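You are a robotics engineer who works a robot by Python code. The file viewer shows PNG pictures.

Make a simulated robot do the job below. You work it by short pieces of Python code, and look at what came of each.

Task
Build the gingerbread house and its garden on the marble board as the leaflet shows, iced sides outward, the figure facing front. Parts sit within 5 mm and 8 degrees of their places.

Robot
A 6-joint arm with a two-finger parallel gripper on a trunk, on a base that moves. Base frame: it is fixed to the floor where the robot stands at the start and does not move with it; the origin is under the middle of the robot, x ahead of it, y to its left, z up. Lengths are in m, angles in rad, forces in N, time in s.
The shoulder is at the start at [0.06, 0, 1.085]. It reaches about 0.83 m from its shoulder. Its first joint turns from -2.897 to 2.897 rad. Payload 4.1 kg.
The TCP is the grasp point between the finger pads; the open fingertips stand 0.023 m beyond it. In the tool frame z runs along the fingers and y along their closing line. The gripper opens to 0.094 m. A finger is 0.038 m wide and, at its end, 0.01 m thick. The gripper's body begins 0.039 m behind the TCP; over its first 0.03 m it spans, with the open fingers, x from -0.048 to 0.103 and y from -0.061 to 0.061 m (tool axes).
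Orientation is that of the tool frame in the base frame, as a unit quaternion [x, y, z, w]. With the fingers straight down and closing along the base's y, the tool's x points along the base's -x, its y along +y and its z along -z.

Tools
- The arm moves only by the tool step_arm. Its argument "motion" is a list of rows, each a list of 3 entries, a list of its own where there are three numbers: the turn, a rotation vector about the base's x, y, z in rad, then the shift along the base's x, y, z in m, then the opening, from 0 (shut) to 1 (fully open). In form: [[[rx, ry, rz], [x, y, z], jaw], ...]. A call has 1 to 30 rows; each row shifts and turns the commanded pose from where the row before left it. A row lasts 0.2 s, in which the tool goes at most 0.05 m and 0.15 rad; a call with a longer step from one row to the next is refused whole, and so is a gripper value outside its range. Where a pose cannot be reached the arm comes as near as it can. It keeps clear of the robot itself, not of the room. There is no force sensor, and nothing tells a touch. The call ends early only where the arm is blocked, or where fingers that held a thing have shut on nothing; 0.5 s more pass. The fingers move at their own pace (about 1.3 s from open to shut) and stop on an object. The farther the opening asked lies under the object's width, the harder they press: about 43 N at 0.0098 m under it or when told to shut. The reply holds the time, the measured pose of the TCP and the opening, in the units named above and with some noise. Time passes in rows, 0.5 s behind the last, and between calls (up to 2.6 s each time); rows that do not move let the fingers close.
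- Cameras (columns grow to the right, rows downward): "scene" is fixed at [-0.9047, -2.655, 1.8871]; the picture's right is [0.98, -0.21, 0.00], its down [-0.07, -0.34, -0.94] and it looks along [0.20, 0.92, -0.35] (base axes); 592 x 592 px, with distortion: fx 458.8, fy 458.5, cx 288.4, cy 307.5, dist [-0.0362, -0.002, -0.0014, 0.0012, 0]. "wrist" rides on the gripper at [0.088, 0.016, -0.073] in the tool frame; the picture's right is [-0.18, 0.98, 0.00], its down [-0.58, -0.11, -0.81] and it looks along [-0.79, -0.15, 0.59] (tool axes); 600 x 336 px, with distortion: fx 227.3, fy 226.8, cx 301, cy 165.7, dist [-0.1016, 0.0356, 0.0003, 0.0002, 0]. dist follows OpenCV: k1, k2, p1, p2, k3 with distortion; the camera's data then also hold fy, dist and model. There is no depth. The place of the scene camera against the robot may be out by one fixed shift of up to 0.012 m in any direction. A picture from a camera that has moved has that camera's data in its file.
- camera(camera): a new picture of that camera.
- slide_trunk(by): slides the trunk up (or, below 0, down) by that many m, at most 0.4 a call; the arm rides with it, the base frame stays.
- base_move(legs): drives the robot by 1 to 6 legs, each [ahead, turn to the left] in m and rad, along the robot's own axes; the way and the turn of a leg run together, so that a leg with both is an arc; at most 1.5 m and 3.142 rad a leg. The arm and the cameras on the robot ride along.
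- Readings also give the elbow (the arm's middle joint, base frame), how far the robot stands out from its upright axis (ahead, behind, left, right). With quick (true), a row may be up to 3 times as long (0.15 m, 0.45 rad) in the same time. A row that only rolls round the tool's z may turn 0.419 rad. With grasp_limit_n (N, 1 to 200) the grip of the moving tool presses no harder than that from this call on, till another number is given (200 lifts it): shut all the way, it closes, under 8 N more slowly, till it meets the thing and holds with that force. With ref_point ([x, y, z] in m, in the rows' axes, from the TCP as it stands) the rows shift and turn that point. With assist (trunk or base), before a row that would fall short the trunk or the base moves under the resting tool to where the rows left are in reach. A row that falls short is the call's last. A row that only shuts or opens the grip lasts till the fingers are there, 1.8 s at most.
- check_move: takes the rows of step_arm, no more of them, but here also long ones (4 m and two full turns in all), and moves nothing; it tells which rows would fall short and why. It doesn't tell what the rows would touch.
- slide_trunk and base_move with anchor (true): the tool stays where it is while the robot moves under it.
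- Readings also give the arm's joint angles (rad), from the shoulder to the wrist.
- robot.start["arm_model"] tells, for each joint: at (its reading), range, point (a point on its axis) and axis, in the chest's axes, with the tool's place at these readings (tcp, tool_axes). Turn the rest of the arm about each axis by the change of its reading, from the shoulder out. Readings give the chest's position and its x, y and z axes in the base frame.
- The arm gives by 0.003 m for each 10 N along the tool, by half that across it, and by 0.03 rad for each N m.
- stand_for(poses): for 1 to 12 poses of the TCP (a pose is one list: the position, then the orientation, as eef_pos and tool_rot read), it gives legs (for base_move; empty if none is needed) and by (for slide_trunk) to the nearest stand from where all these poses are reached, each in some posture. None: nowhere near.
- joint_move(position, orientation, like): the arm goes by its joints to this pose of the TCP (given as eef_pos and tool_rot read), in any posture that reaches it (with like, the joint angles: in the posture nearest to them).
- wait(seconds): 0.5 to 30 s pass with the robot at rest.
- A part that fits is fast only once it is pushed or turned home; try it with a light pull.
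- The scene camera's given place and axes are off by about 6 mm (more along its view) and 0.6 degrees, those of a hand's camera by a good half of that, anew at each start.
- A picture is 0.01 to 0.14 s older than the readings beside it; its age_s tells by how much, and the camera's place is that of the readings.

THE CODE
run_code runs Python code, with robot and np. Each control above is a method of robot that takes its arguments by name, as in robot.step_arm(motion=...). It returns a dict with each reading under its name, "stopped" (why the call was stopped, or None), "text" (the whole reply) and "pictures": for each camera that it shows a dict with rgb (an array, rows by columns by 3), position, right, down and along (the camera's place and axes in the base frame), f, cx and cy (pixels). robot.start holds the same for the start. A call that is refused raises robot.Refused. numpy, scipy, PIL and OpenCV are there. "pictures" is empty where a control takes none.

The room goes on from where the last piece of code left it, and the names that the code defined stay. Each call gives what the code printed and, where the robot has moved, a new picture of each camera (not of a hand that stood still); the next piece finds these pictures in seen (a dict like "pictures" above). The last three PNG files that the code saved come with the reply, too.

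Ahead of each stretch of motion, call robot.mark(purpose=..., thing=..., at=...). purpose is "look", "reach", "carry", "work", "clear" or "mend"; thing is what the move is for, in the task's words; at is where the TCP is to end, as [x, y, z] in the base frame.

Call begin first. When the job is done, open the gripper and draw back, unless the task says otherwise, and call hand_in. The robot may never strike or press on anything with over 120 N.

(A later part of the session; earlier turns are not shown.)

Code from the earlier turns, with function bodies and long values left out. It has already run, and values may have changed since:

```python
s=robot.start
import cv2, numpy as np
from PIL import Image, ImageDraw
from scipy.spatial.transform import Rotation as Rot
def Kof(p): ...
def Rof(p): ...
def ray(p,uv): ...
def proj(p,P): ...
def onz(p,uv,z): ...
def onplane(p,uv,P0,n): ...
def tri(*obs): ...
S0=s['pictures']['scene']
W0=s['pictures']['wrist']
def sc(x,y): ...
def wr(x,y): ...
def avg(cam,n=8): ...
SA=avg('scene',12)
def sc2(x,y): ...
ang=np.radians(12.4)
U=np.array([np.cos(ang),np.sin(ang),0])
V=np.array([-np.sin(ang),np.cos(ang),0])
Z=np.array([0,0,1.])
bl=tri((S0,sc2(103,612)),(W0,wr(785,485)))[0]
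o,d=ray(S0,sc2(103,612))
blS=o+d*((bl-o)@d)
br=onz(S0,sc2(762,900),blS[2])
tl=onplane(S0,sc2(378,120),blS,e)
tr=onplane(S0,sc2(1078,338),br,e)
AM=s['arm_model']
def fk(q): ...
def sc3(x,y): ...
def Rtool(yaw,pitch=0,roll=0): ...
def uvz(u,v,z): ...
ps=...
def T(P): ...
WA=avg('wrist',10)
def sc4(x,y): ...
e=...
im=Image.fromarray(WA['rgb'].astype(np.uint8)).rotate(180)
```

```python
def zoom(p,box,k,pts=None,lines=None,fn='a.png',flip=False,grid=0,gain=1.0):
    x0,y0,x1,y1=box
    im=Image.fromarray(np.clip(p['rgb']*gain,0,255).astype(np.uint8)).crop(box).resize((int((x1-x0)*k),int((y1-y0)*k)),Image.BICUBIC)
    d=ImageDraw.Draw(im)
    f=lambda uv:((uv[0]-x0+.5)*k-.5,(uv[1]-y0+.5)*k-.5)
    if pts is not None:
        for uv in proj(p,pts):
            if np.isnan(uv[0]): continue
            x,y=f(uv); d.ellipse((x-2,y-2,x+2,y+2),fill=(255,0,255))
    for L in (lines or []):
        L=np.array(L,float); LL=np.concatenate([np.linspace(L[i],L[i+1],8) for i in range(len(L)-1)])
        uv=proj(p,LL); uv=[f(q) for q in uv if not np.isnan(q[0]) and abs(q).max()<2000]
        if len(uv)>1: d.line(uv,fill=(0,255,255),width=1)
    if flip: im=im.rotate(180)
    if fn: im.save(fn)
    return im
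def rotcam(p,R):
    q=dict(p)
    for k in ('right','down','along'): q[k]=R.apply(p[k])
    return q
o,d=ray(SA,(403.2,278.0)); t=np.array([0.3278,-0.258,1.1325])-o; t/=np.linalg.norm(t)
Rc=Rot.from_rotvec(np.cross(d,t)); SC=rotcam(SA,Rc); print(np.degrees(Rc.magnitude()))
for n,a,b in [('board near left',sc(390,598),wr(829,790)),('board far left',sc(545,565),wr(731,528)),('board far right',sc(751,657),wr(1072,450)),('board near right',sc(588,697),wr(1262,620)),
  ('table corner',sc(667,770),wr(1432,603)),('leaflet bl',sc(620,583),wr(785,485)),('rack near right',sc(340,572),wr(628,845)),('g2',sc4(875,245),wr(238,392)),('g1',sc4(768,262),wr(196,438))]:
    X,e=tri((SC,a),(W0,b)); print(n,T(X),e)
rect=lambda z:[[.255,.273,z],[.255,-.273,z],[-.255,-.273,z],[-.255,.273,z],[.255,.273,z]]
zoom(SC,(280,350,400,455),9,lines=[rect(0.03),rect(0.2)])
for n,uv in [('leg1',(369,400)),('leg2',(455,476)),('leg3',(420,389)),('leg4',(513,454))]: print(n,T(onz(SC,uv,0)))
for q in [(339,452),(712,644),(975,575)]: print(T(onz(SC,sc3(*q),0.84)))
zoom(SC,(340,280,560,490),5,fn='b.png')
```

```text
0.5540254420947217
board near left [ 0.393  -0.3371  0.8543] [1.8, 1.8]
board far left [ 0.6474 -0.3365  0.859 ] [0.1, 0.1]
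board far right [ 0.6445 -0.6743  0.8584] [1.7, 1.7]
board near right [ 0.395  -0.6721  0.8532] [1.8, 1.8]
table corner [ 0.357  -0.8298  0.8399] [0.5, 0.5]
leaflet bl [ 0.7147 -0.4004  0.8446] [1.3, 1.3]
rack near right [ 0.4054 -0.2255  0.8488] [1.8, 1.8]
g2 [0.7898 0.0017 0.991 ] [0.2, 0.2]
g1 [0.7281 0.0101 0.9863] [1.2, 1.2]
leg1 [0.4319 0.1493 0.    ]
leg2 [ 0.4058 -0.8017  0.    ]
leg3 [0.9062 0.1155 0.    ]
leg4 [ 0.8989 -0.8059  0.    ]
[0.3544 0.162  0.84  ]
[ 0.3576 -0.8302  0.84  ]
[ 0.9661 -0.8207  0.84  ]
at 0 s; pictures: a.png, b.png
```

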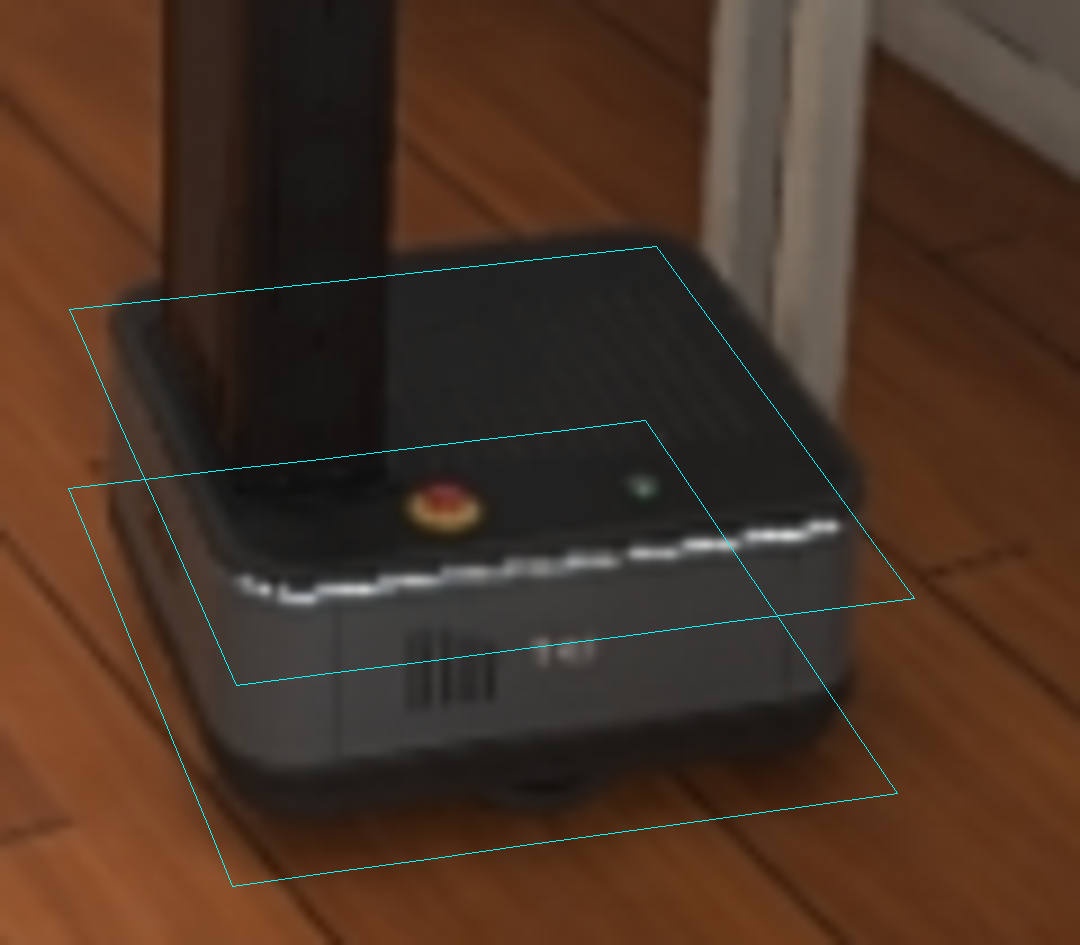

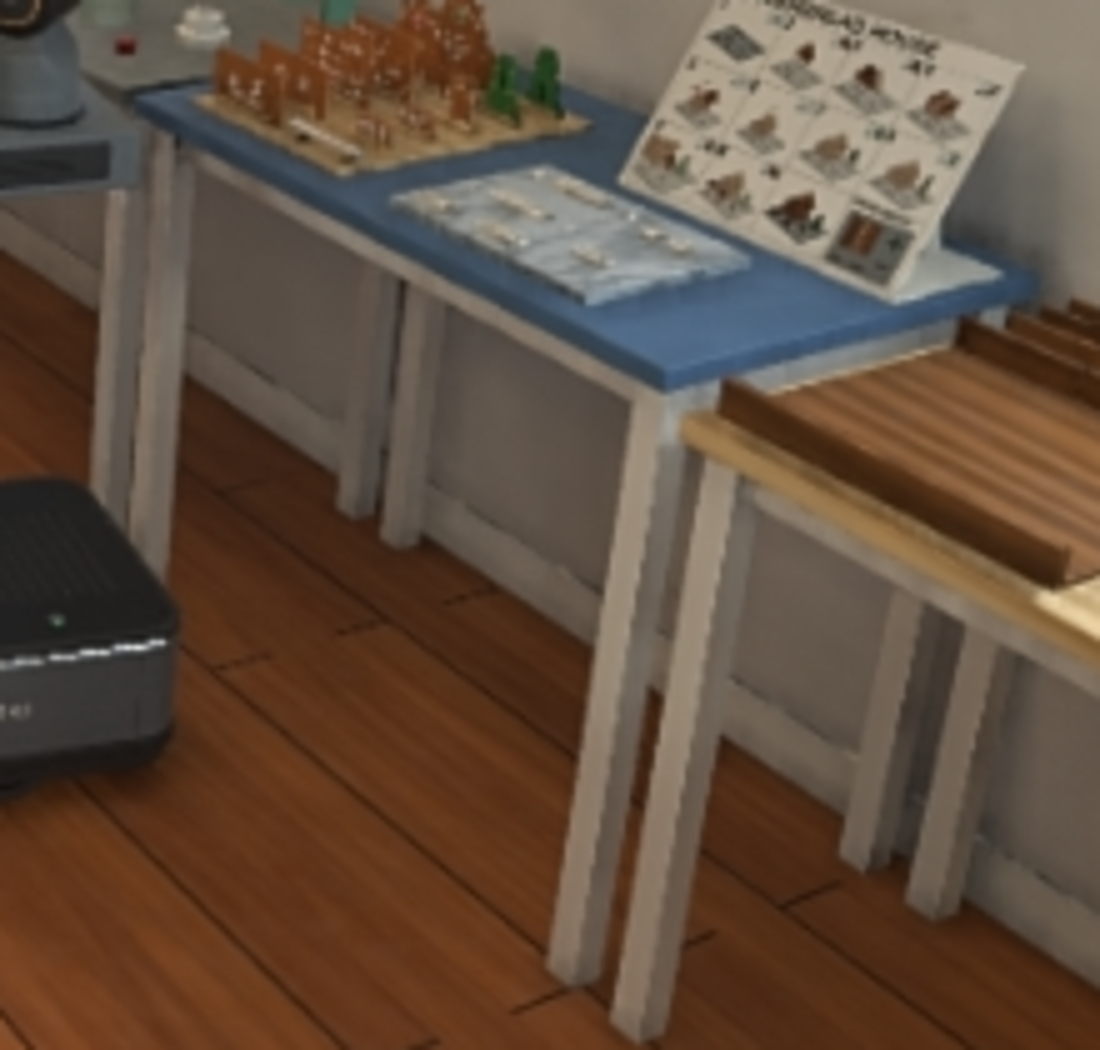

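```python
from scipy.optimize import least_squares
def simlegs(legs,st=(0,0,0)):
    x,y,h=st; out=[]
    for a,t in legs:
        for i in range(40):
            h+=t/80; x+=a/40*np.cos(h); y+=a/40*np.sin(h); h+=t/80; out.append((x,y,h))
    return np.array(out)
goal=uvz(0.168,-0.215,0)
mk=lambda w:[[0.04,w[0]],[w[1],0.0],[0.08,ang-w[0]]]
w=least_squares(lambda w:simlegs(mk(w))[-1,:2]-goal[:2],[-.8,.17]).x
legs=[[float(a),float(b)] for a,b in mk(w)]; path=simlegs(legs)
cl=[]
for c in [uvz(.38,.09,0),uvz(.43,.09,0),uvz(.38,.14,0)]:
    for x,y,h in path:
        l=Rot.from_rotvec([0,0,-h]).apply(c-[x,y,0])[:2]; cl.append(np.linalg.norm(np.maximum(abs(l)-[.245,.25],0)))
print(legs,min(cl),goal)
end=goal+Rot.from_rotvec([0,0,ang]).apply([0.3281,-0.2573,1.1835])
if min(cl)>0.025:
    robot.mark(purpose='reach',thing='marble board and gingerbread parts',at=[float(x) for x in end])
    r=robot.slide_trunk(by=0.05); print(r['text'])
    r=robot.base_move(legs=legs); print(r['text'])
```

```text
[[0.04, -0.9019596826395376], [0.16767798038650142, 0.0], [0.08, 1.1183805098868345]] 0.02889988760807175 [ 0.2102 -0.1739  0.    ]
clock: 1.2
eef_pos: [0.3265, -0.2594, 1.1815]
tool_rot: [0.001, 1.0, 0.0, 0.001]
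grip_width: 0.0941
joint angles: [0.77, 0.026, 0.0, 1.911, 0.0, 1.204, -0.77]
elbow: [0.0926, -0.0316, 1.4465]
trunk travel left (down, up): [-0.565, 0.025]
robot x, y, heading: [-0.0022, 0.0002, 0.003]
stands out: [0.38, 0.255, 0.273, 0.32]
chest position: [0.0001, 0.0006, 1.1348]
chest axes: [[1.0, 0.0, 0.0], [0.0, 1.0, -0.0001], [0.0, 0.0001, 1.0]]
clock: 8.0
eef_pos: [0.588, -0.3536, 1.1827]
tool_rot: [-0.112, 0.994, 0.0, 0.0]
grip_width: 0.0941
joint angles: [0.77, 0.026, 0.0, 1.911, 0.0, 1.206, -0.77]
elbow: [0.308, -0.1862, 1.4446]
trunk travel left (down, up): [-0.565, 0.025]
robot x, y, heading: [0.2118, -0.1731, 0.222]
stands out: [0.379, 0.257, 0.273, 0.32]
chest position: [0.2104, -0.1758, 1.1356]
chest axes: [[0.9751, 0.2219, 0.0002], [-0.2219, 0.9751, 0.0], [-0.0002, 0.0, 1.0]]
at 8 s; pictures: scene, wrist
```

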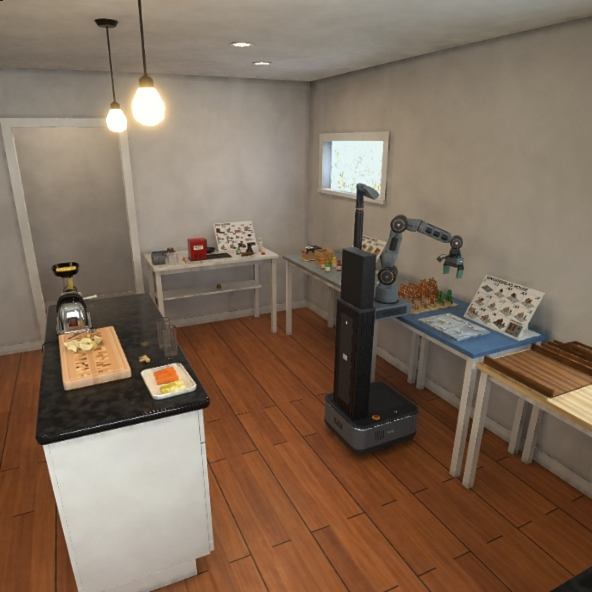

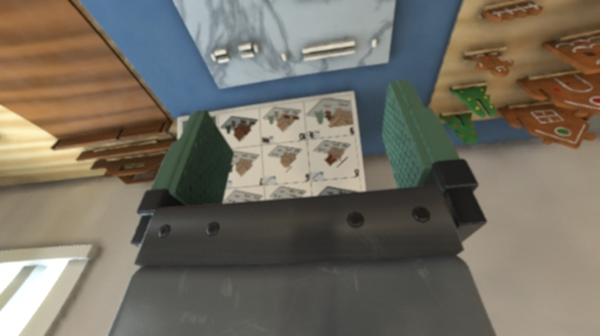

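```python
for i in range(4):
    r=robot.camera(camera='wrist'); p=r['pictures']['wrist']; print(list(r.keys()),p['position'],p['along'],p['right'],p['age_s'])
print(seen['wrist']['position'],seen['wrist']['along'])
W1=avg('wrist',10)
VIEWS={'W0':WA,'W1':W1}
print(WA['position'],W0['position'])
zoom(W1,(170,80,380,210),7,flip=True,fn='a.png')
zoom(W1,(420,0,600,160),7,flip=True,fn='b.png')
zoom(W1,(170,0,410,100),6,flip=True,fn='c.png')
```

```text
['stopped', 'text', 'taken', 'pictures'] [ 0.5001 -0.3578  1.255 ] [ 0.8062  0.031  -0.5909] [-0.0381  0.9993  0.0005] 0.047
['stopped', 'text', 'taken', 'pictures'] [ 0.5001 -0.3578  1.255 ] [ 0.8062  0.031  -0.5909] [-0.0381  0.9993  0.0005] 0.047
['stopped', 'text', 'taken', 'pictures'] [ 0.5001 -0.3578  1.255 ] [ 0.8062  0.031  -0.5909] [-0.0381  0.9993  0.0005] 0.047
['stopped', 'text', 'taken', 'pictures'] [ 0.5001 -0.3578  1.255 ] [ 0.8062  0.031  -0.5909] [-0.0381  0.9993  0.0005] 0.047
[ 0.5001 -0.3578  1.255 ] [ 0.8062  0.031  -0.5909]
[ 0.2399 -0.2427  1.2065] [ 0.2399 -0.2427  1.2065]
at 8 s; pictures: a.png, b.png, c.png
```

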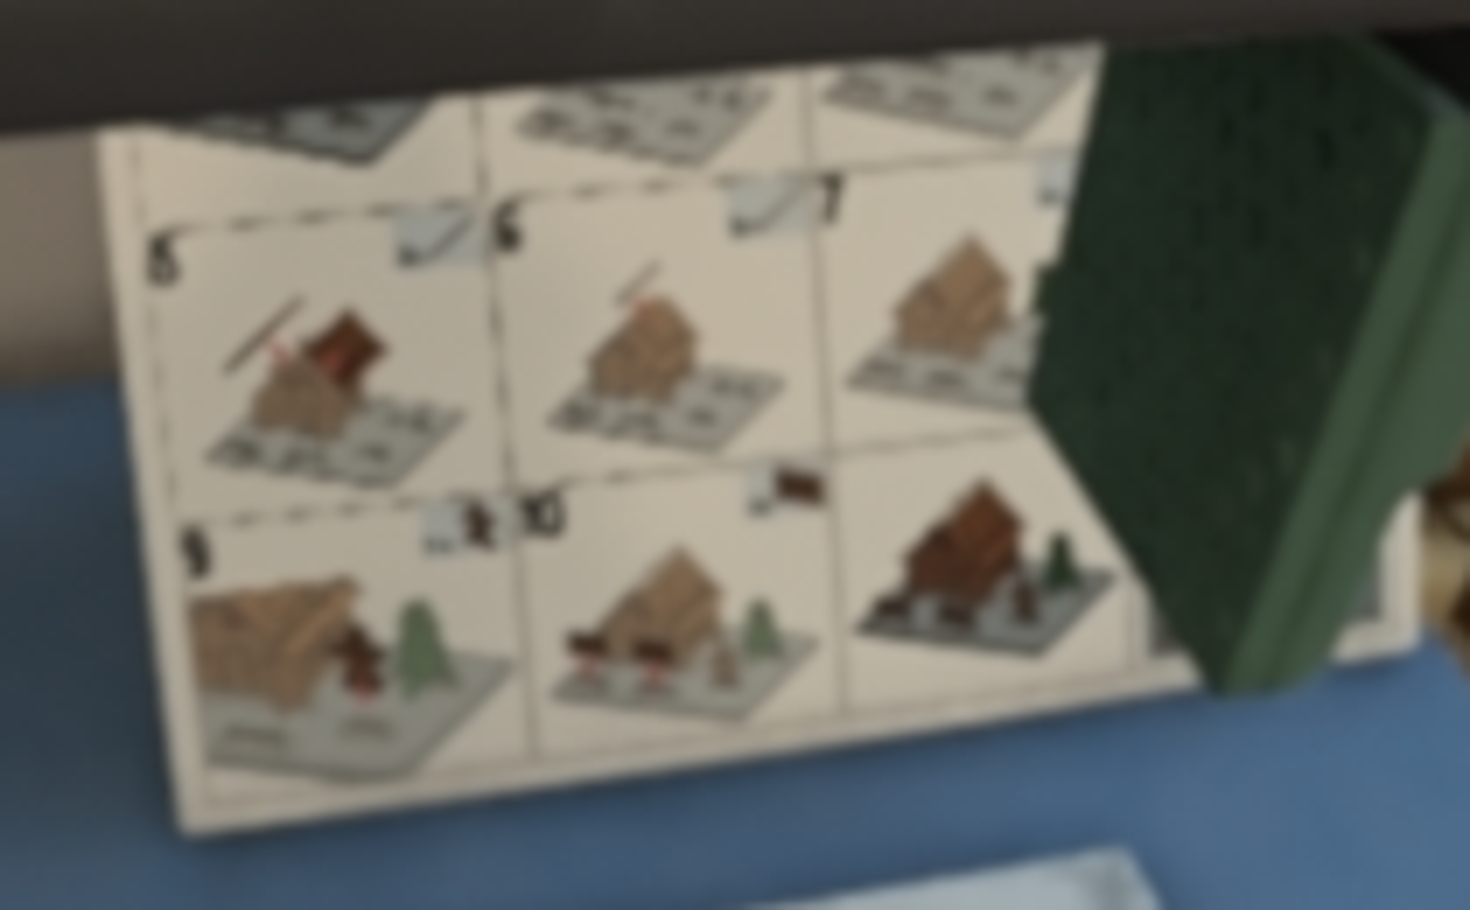

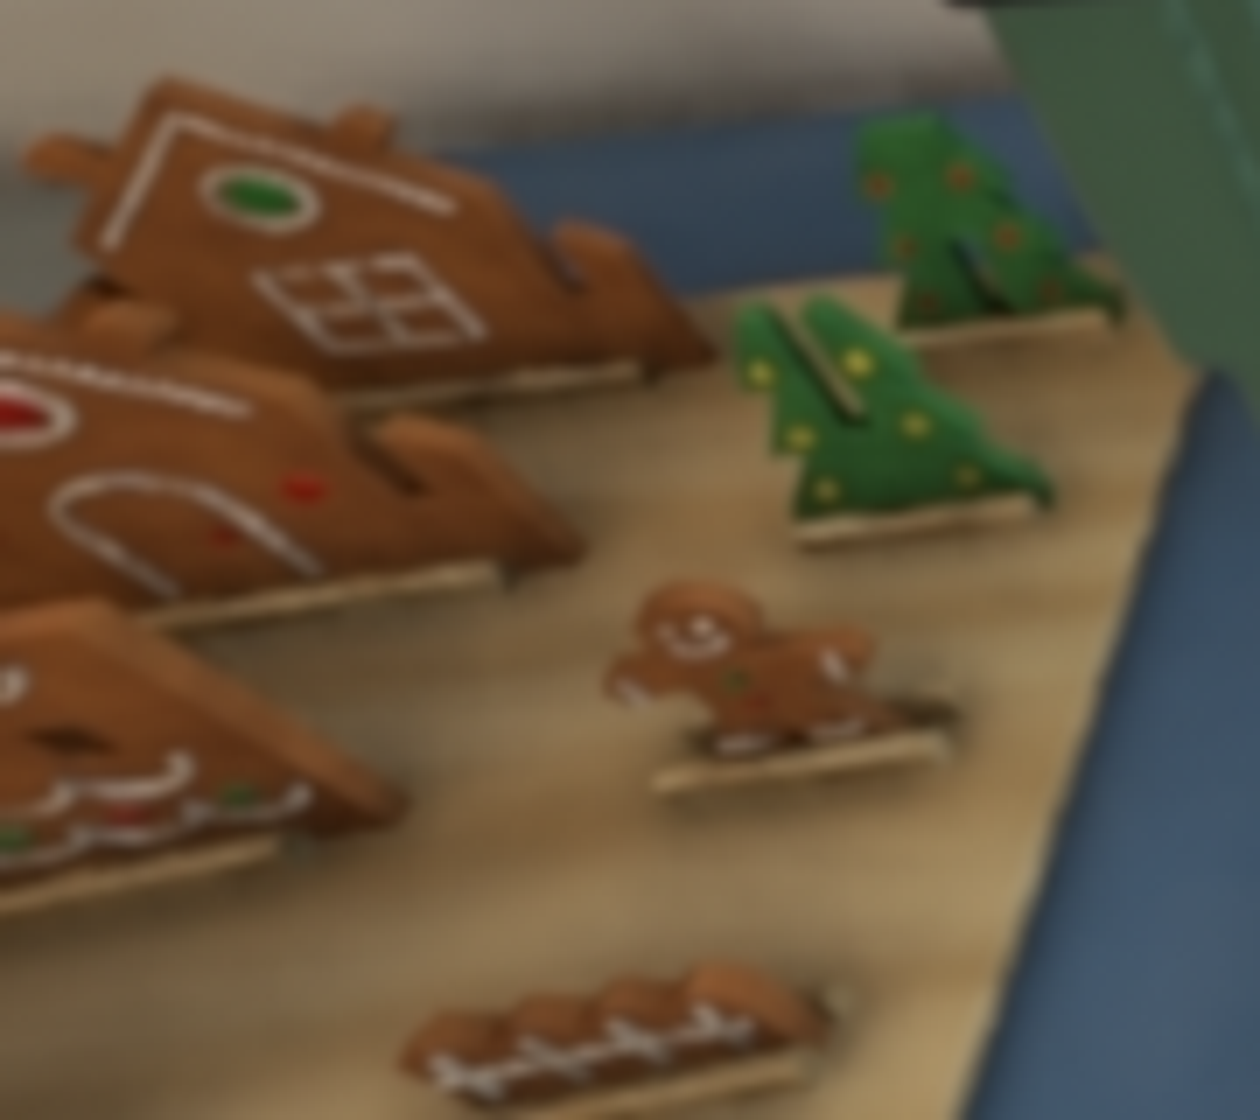

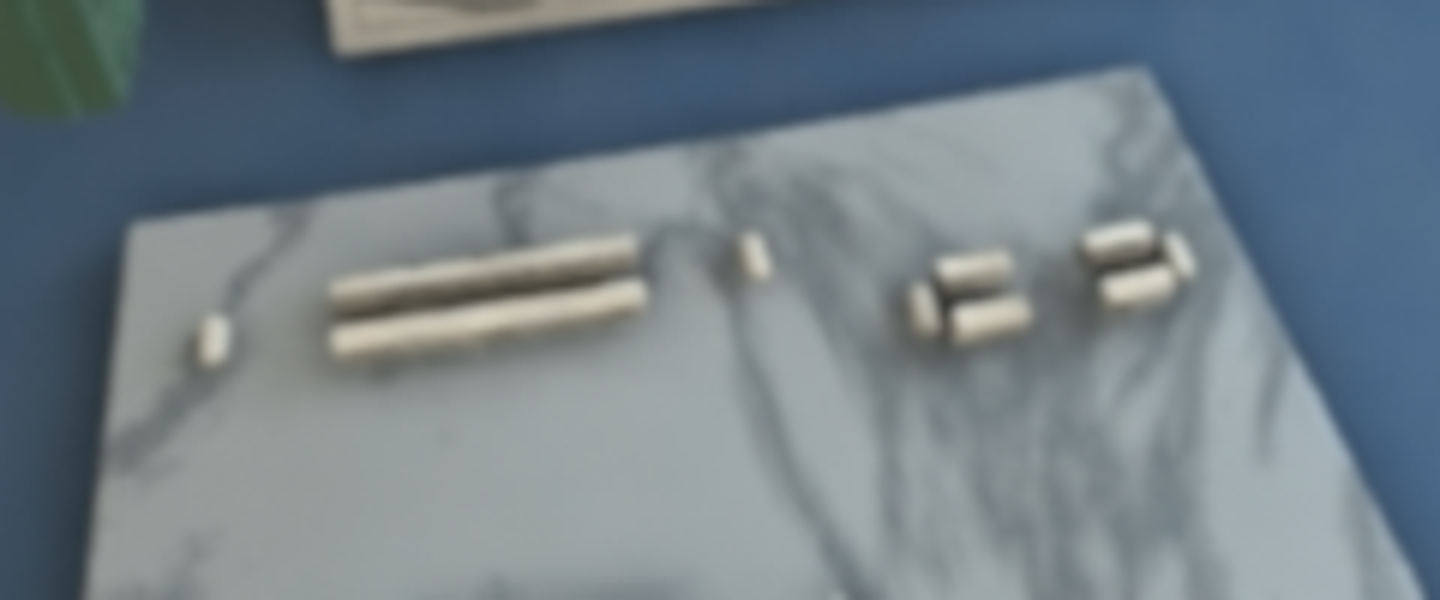

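```python
RT=Rot.from_rotvec([0,0,ang])
def B(p): return RT.apply(np.array(p,float))      # table -> base
def Tb(p): return RT.inv().apply(np.array(p,float))
Rt0=np.array(AM['tool_axes']).T; Rt0=Rot.from_matrix(Rt0).as_matrix()
Rct=Rot.from_matrix(Rt0.T@Rof(W0).T).as_matrix()   # camera axes (columns) in the tool frame, as given
pct=np.array([0.0877,0.0161,-0.0733])
def toolpose(p):
    R=Rot.from_matrix(Rof(p).T@Rct.T); return np.array(p['position'])-R.apply(pct),R
def campose(P,R,base=W0):
    q=dict(base); M=R.as_matrix()@Rct; q['position']=P+R.apply(pct); q['right'],q['down'],q['along']=M.T; return q
def RR(yaw=0,pitch=0,roll=0): return Rtool(ang+np.radians(yaw),np.radians(pitch),np.radians(roll))
def now():
    p=robot.camera(camera='wrist')['pictures']['wrist']; return toolpose(p)
def ypr(R):
    e=(RT.inv()*R*Rot.from_quat([0,1,0,0]).inv()).as_euler('ZYX',degrees=True); return np.array([e[0],-e[1],e[2]])
P,R=now(); print(P,Tb(P),ypr(R))
mask=np.zeros((336,600),np.uint8)
cv2.fillPoly(mask,[np.array([(110,335),(134,240),(138,195),(155,180),(190,115),(207,110),(234,150),(223,203),(397,188),(381,135),(387,84),(408,82),(458,158),(467,160),(486,220),(462,255),(495,335)])],1)
L0=np.array([0.715,-0.400,0.845]); Le=np.array([0,-1,0.]); Lu=np.array([0.5,0,0.866])
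def simview(P,R,lines,fn):
    q=campose(B(P),R); img=np.full((336,600,3),40.); img[mask>0]=W0['rgb'][mask>0]; q['rgb']=img
    return zoom(q,(0,0,600,336),1.5,lines=[B(l) for l in lines],flip=True,fn=fn)
LL=[[L0+Le*a,L0+Le*a+Lu*.297] for a in np.linspace(0,.42,5)]+[[L0+Lu*b,L0+Lu*b+Le*.42] for b in (0,.09,.18,.27,.297)]
zoom(W1,(0,0,600,336),1.5,lines=[B(l) for l in LL],flip=True,fn='a.png')
simview([.68,-.62,1.06],RR(-14,15),LL,'b.png')
simview([.72,-.62,1.13],RR(-12,45),LL,'c.png')
```

```text
[ 0.5892 -0.3542  1.1818] [ 0.4994 -0.4725  1.1818] [ 0.3429  0.0343 -0.0262]
at 8 s; pictures: a.png, b.png, c.png
```

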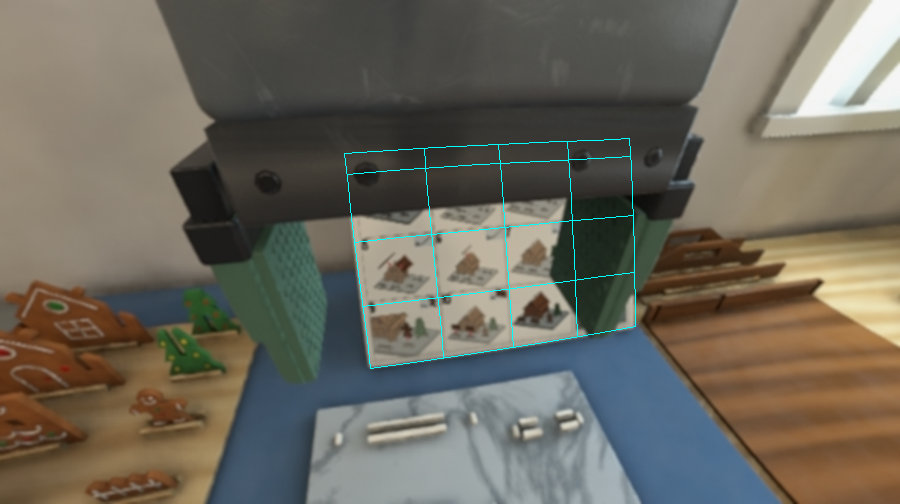

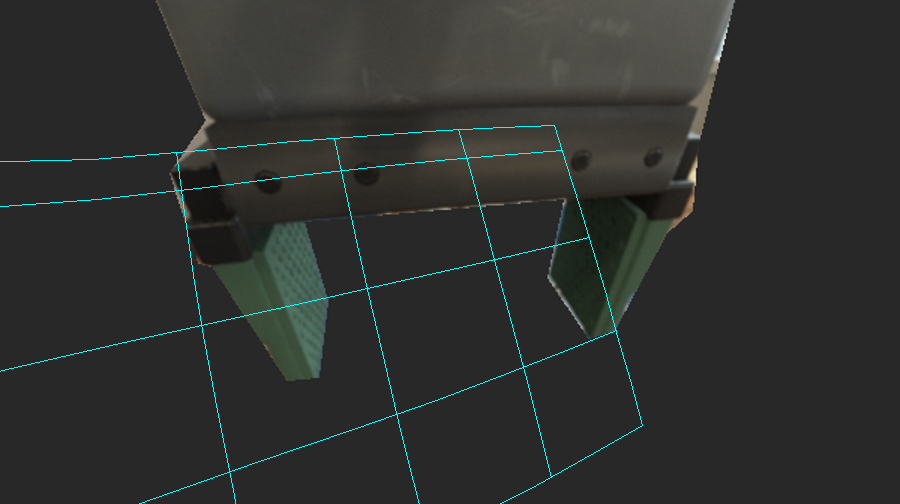

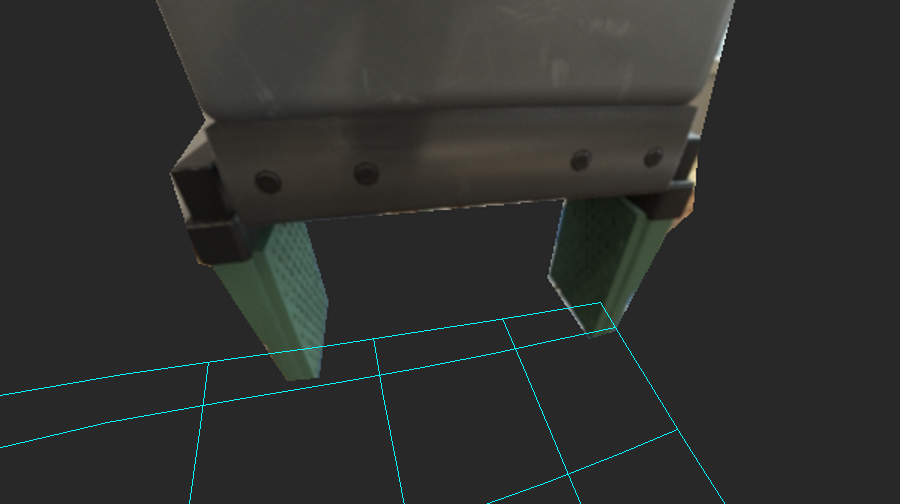

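```python
from scipy.spatial.transform import Slerp
from scipy.ndimage import gaussian_filter1d
LOG=[]; JAW=[1.0]; CMD=[None]
def mkrows(P0,R0,wps,jaw=None,vmax=0.04,wmax=0.13,blend=0.6,jaw_from=0.0,jaw_to=1.0,nmin=1):
    # wps: list of (table-frame position, Rotation)
    Ps=[np.array(P0)]+[B(w[0]) for w in wps]; Rs=[R0]+[w[1] for w in wps]
    t=[0]
    for i in range(len(wps)):
        vm=wps[i][2] if len(wps[i])>2 else vmax
        t.append(t[-1]+max(np.linalg.norm(Ps[i+1]-Ps[i])/vm,(Rs[i+1]*Rs[i].inv()).magnitude()/wmax,1e-3))
    t=np.array(t); Tt=t[-1]
    ramp=min(1.5,Tt); n=max(nmin,int(np.ceil(Tt+ramp*0.7)))
    x=(np.arange(n)+.5); w=np.minimum(1,np.minimum(x,n-x)/ramp+0.15); sN=np.r_[0,np.cumsum(w)]/w.sum()*Tt
    while np.diff(sN).max()>1.1:
        n+=1; x=(np.arange(n)+.5); w=np.minimum(1,np.minimum(x,n-x)/ramp+0.15); sN=np.r_[0,np.cumsum(w)]/w.sum()*Tt
    sl=Slerp(t,Rot.concatenate(Rs)); Pa=np.array(Ps)
    pos=lambda q:np.array([np.interp(q,t,Pa[:,k]) for k in range(3)]).T
    out=[]
    for q in np.clip(sN,0,Tt):
        h=min(blend,q,Tt-q); qq=np.clip(np.linspace(q-h,q+h,9),0,Tt)
        out.append((pos(qq).mean(0),sl(qq).mean()))
    j0=JAW[0]; j1=j0 if jaw is None else jaw
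    rows=[]
    for i in range(n):
        f=np.clip(((i+1)/n-jaw_from)/max(jaw_to-jaw_from,1e-6),0,1)
        rows.append([[float(a) for a in (out[i+1][1]*out[i][1].inv()).as_rotvec()],[float(a) for a in out[i+1][0]-out[i][0]],float(j0+(j1-j0)*f)])
    return rows
def go(wps,jaw=None,from_cmd=False,check=False,limit=None,quiet=False,**kw):
    P0,R0=CMD[0] if from_cmd else now()
    rows=mkrows(P0,R0,wps,jaw,**kw)
    if check:
        if len(rows)>30:
            rr=[]
            for i in range(0,len(rows),2):
                g=rows[i:i+2]; Rm=Rot.identity()
                for a in g: Rm=Rot.from_rotvec(a[0])*Rm
                rr.append([list(map(float,Rm.as_rotvec())),list(map(float,np.sum([a[1] for a in g],0))),g[-1][2]])
            rows=rr
        print(len(rows),robot.check_move(motion=rows)['text']); return
    for i in range(0,len(rows),30):
        a=dict(motion=rows[i:i+30])
        if limit is not None: a['grasp_limit_n']=limit
        r=robot.step_arm(**a)
        if r['stopped']: print('STOPPED',r['stopped']); break
    JAW[0]=rows[-1][2]; CMD[0]=(B(wps[-1][0]),wps[-1][1])
    p=robot.camera(camera='wrist')['pictures']['wrist']; P,R=toolpose(p)
    LOG.append(({k:v for k,v in r.items() if k!='pictures'},{k:v for k,v in p.items() if k!='rgb'},CMD[0]))
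    if not quiet: print('rows',len(rows),'t',r['clock'],'tcp',Tb(P),'err mm',np.round((Tb(P)-wps[-1][0])*1000,1),'ypr',np.round(ypr(R),2),'read',Tb(r['eef_pos']),'grip',r['grip_width'],'q',r['joint angles'],'trunk',r['trunk travel left (down, up)'])
    return r
def snap(name,n=8):
    VIEWS[name]=avg('wrist',n); return VIEWS[name]
def rectify(p,O,e1,e2,w,h,res,fn=None,gain=1.0):
    # table-frame plane patch: O = top-left corner, e1 to the right, e2 down
    a,b=np.meshgrid((np.arange(int(round(w/res)))+.5)*res,(np.arange(int(round(h/res)))+.5)*res)
    X=np.array(O)+a[...,None]*np.array(e1)+b[...,None]*np.array(e2)
    uv=np.nan_to_num(proj(p,B(X.reshape(-1,3))),nan=-10).reshape(*a.shape,2).astype(np.float32)
    img=cv2.remap(p['rgb'].astype(np.float32),uv[...,0],uv[...,1],cv2.INTER_CUBIC)
    if fn: Image.fromarray(np.clip(img*gain,0,255).astype(np.uint8)).save(fn)
    return img
def sharp(p,a=1.2,sg=1.2):
    q=dict(p); x=p['rgb'].astype(np.float32); q['rgb']=x+a*(x-cv2.GaussianBlur(x,(0,0),sg)); return q
w1=([.68,-.62,1.10],RR(-14,20)); w2=([.745,-.57,1.135],RR(-14,40))
go([w1,w2],check=True)
```

```text
10 every row is in reach
at 8 s; pictures: scene, wrist
```

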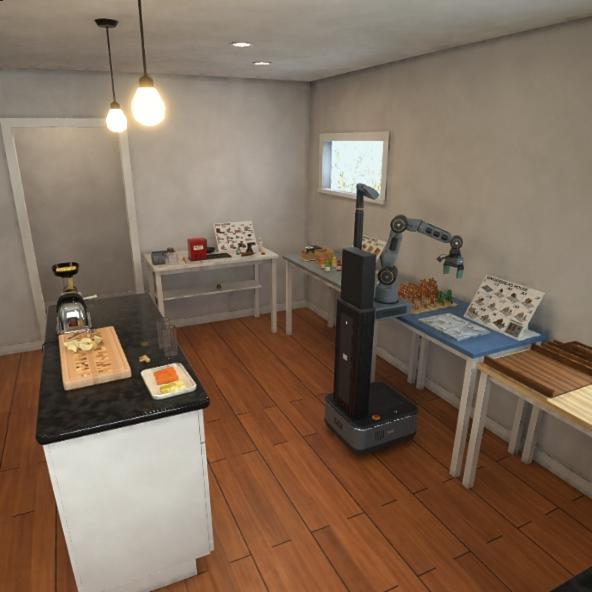

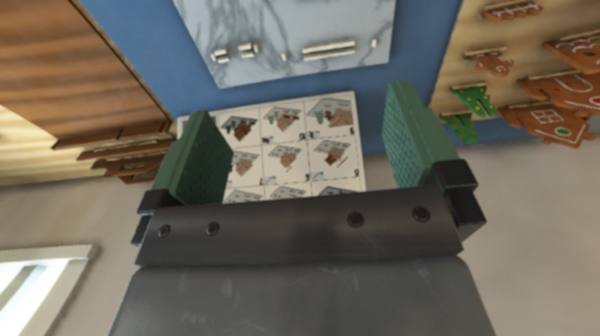

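```python
def mark(purpose,thing,p): robot.mark(purpose=purpose,thing=thing,at=[float(x) for x in B(p)])
w1=([.68,-.635,1.07],RR(-14,20))
mark('look','leaflet',w1[0])
go([w1]); p=snap('L1',12)
rectify(sharp(p),L0+Lu*.297,Le,-Lu,.42,.297,.00028,'a.png',gain=1.15)
```

```text
rows 8 t 9.9 tcp [ 0.6799 -0.6357  1.0723] err mm [-0.1 -0.7  2.3] ypr [-14.14  19.78  -0.03] read [ 0.6792 -0.6359  1.0716] grip 0.0941 q [0.81, 0.75, 0.0, 1.23, 0.236, 0.878, -0.682] trunk [-0.565, 0.025]
at 10 s; pictures: scene, wrist, a.png
```

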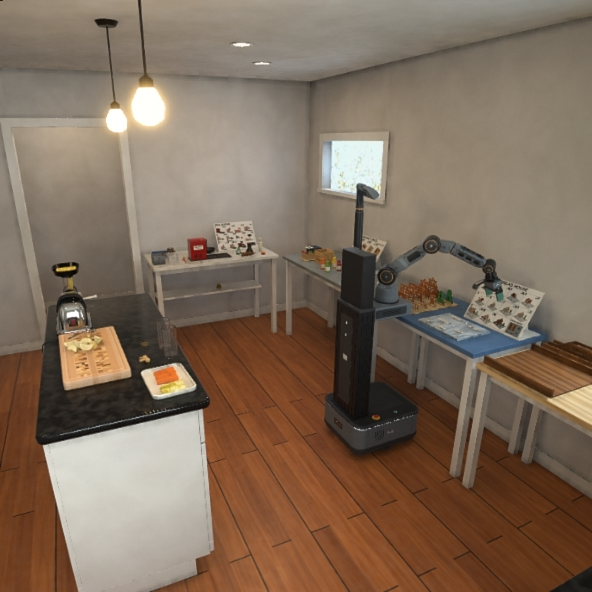

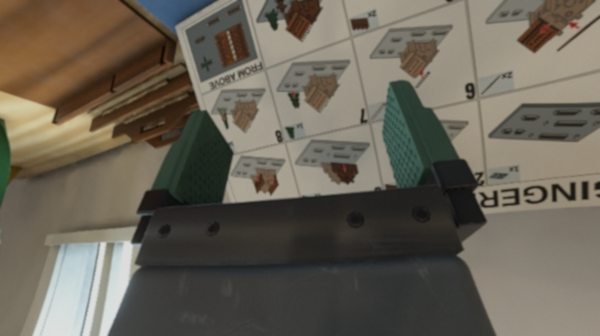

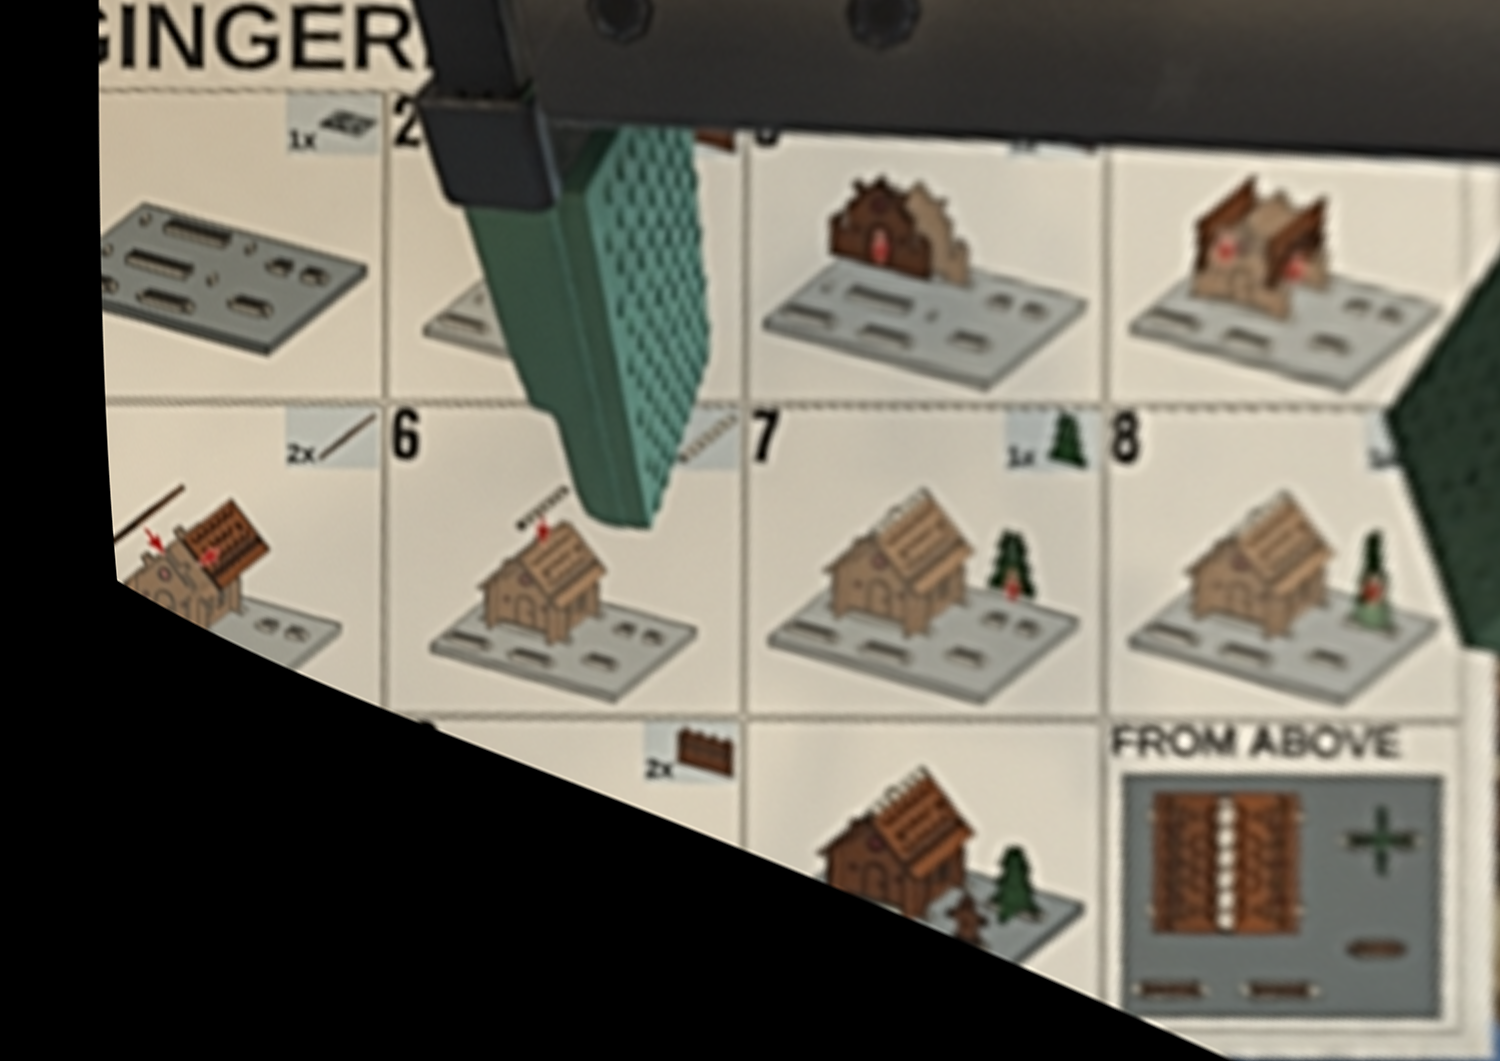

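```python
def unz(box,k,flip=True):
    x0,y0,x1,y1=box; Wd,Ht=int((x1-x0)*k),int((y1-y0)*k)
    def f(x,y):
        if flip: x,y=Wd-1-x,Ht-1-y
        return (x0+(x+.5)/k-.5,y0+(y+.5)/k-.5)
    return f
fa=unz((370,0,600,221),5); fb=unz((420,0,600,160),7)
for n,a,b in [('g2 apex',(392,76),(165,76)),('g2 candy',(432,155),(260,197)),('g2 ice apex',(398,99),(178,122)),('g2 ice r',(542,158),(452,208)),('g2 tab r',(495,103),(362,122)),('g1 br',(652,348),(585,555)),('g1 ice r',(498,234),(247,410)),('g1 candy',(376,235),(5,412)),('roof2 br',(625,445),(405,812)),('roof2 tr',(522,270),(105,598)),('roof2 hole',(495,368),(72,740)),('roof2 green',(561,417),(240,795)),('fence2 l',(740,460),(402,1058))]:
    X,e=tri((WA,fa(*a)),(W1,fb(*b))); print(n,Tb(X),e)
fa=unz((160,56,370,206),6); fb=unz((170,0,410,100),6)
for n,a,b in [('far left',(82,277),(131,224)),('far right',(757,117),(1143,65)),('bead l',(175,310),(213,338)),('bead r',(528,221),(756,256)),('tree l',(649,228),(925,308)),('tree r',(797,190),(1179,255))]:
    X,e=tri((WA,fa(*a)),(W1,fb(*b))); print(n,Tb(X),e)
p=VIEWS['L1']
rectify(sharp(p),L0+Lu*.19+Le*.21,Le,-Lu,.21,.19,.00016,'a.png',gain=1.3)
rectify(sharp(p),L0+Lu*.19+Le*.02,Le,-Lu,.19,.09,.00014,'b.png',gain=1.3)
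```

```text
g2 apex [0.8144 0.0149 0.9841] [0.4, 0.4]
g2 candy [0.8085 0.0155 0.9431] [0.4, 0.4]
g2 ice apex [0.8072 0.0142 0.9742] [0.7, 0.7]
g2 ice r [ 0.8072 -0.0283  0.9318] [0.3, 0.3]
g2 tab r [ 0.8132 -0.0191  0.9626] [0.1, 0.1]
g1 br [ 0.7378 -0.0588  0.8496] [0.4, 0.4]
g1 ice r [ 0.7343 -0.0263  0.9312] [0.1, 0.1]
g1 candy [0.7366 0.0174 0.9405] [0.7, 0.7]
roof2 br [ 0.6644 -0.0579  0.8485] [0.1, 0.1]
roof2 tr [ 0.6678 -0.0584  0.9462] [0.1, 0.1]
roof2 hole [ 0.6623 -0.0314  0.906 ] [0.1, 0.1]
roof2 green [ 0.6601 -0.0435  0.8752] [0.2, 0.2]
fence2 l [ 0.5867 -0.1294  0.885 ] [0.3, 0.3]
far left [ 0.6535 -0.3363  0.8548] [0.8, 0.8]
far right [ 0.6523 -0.6743  0.8542] [1.5, 1.5]
bead l [ 0.61   -0.3655  0.8603] [1.1, 1.1]
bead r [ 0.6089 -0.5246  0.8601] [0.2, 0.2]
tree l [ 0.5831 -0.5696  0.8609] [0.8, 0.8]
tree r [ 0.585  -0.6512  0.858 ] [0.2, 0.2]
at 10 s; pictures: a.png, b.png
```

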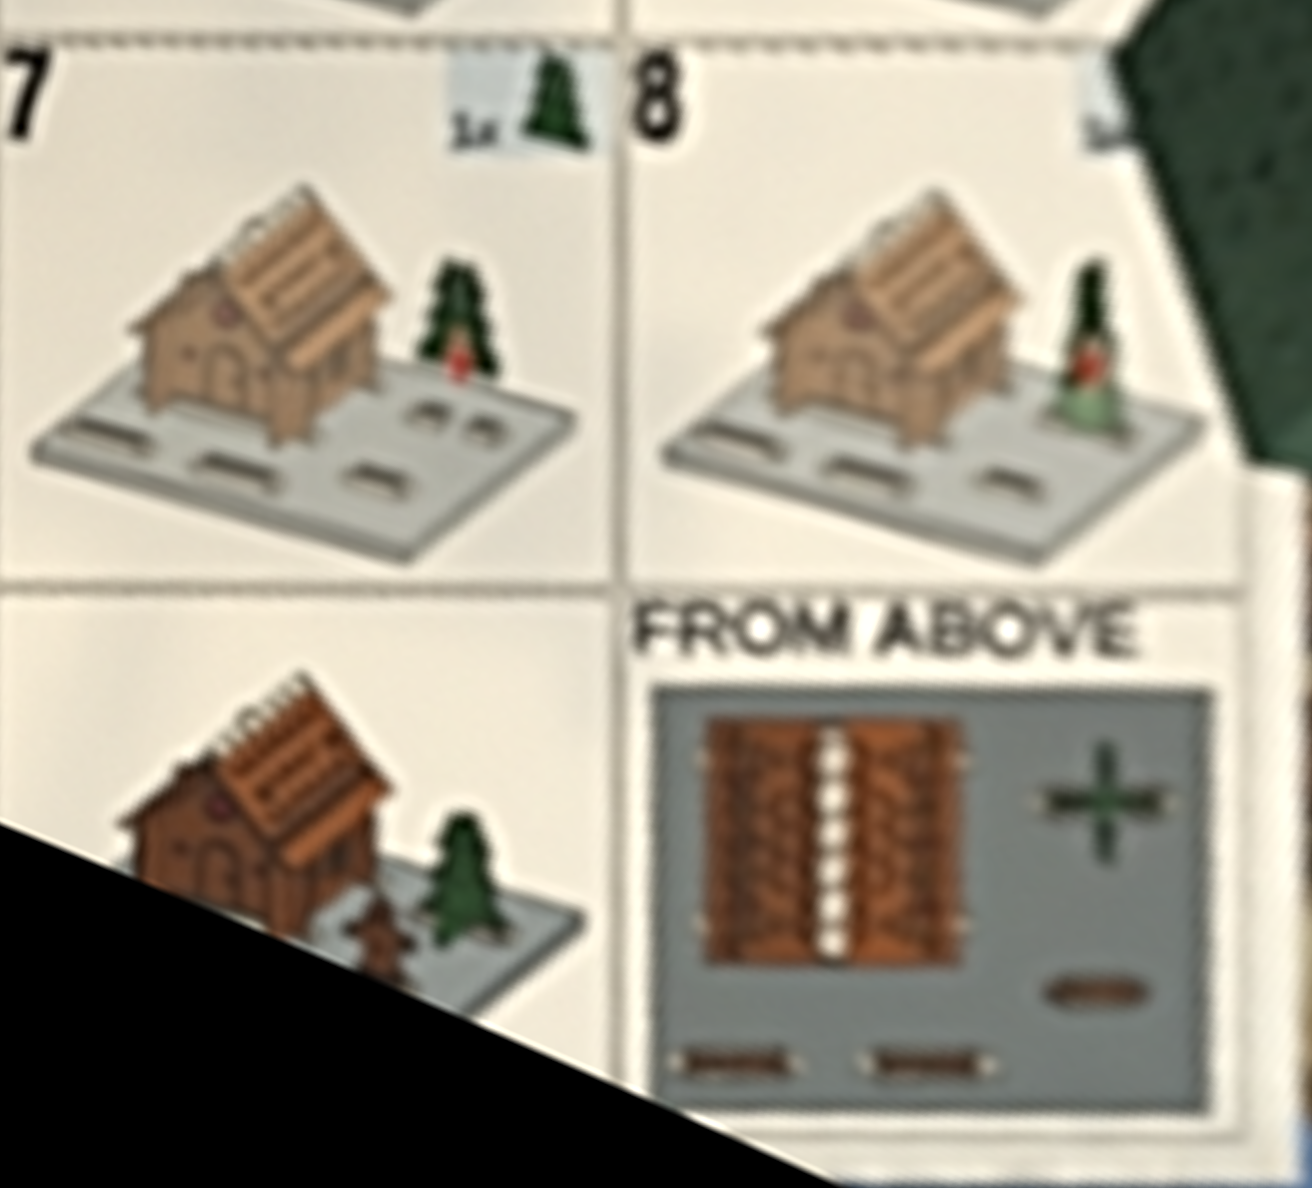

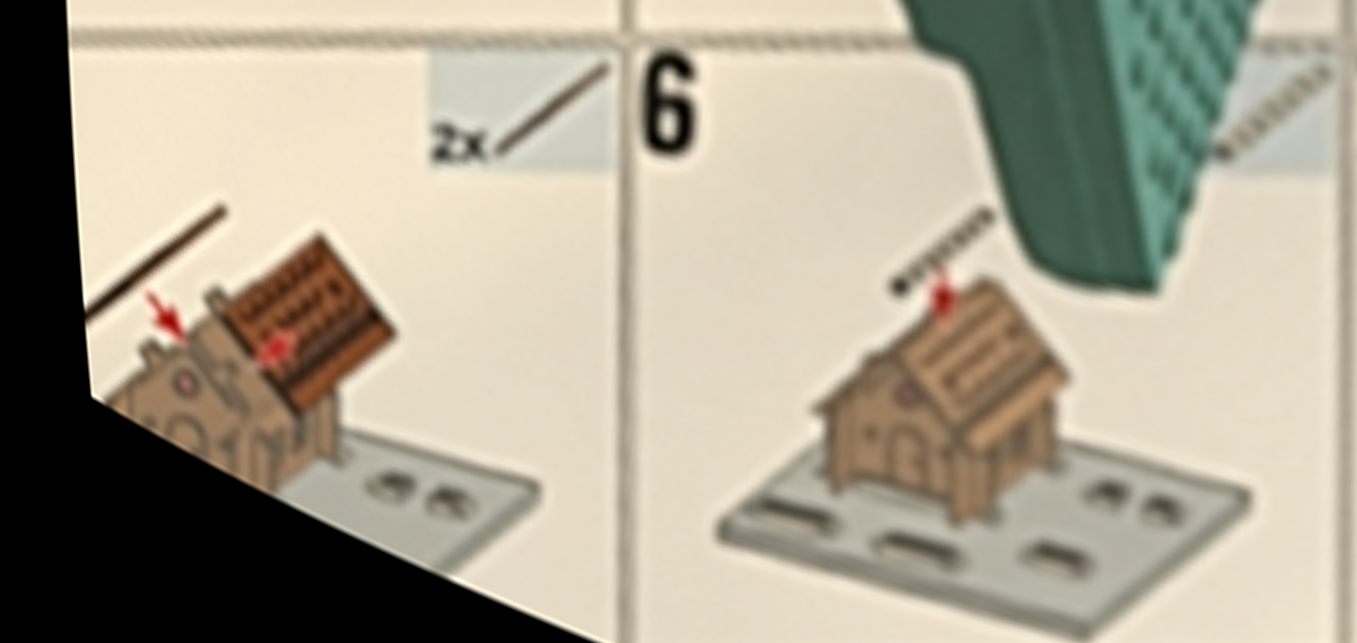

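```python
def mirror(h): return np.array(h+[(-a,b) for a,b in h[::-1]]+[h[0]])
GAB=mirror([(.075,0),(.075,.042),(.06,.042),(.06,.03),(.052,.03),(.052,.083),(0,.135)])
RECT=lambda w,h:mirror([(w/2,0),(w/2,h)])
def outl(sh,u,v,z=.849): return np.array([[u,v+a,z+b] for a,b in sh])
RK=[outl(GAB,.812,.015),outl(GAB,.739,.016),outl(RECT(.15,.098),.666,.017),outl(RECT(.15,.098),.591,.017),outl(RECT(.15,.07),.516,.017),outl(RECT(.15,.07),.441,.017),
    outl(RECT(.07,.085),.812,-.16),outl(RECT(.07,.085),.739,-.16),outl(RECT(.05,.07),.666,-.16),outl(RECT(.07,.036),.591,-.16),outl(RECT(.07,.036),.516,-.16)]
wA=([.70,-.25,1.075],RR(22,8)); wB=([.755,-.085,1.065],RR(58,3)); wC=([.812,.015,1.04],RR(90))
simview(*wA,RK,'a.png');simview(*wB,RK,'b.png');simview(*wC,RK,'c.png')
go([wA,wB,wC,([.812,.015,.978],RR(90)),([.812,.015,1.08],RR(90))],check=True)
```

```text
24 every row is in reach
at 10 s; pictures: scene, wrist, a.png, b.png, c.png
```

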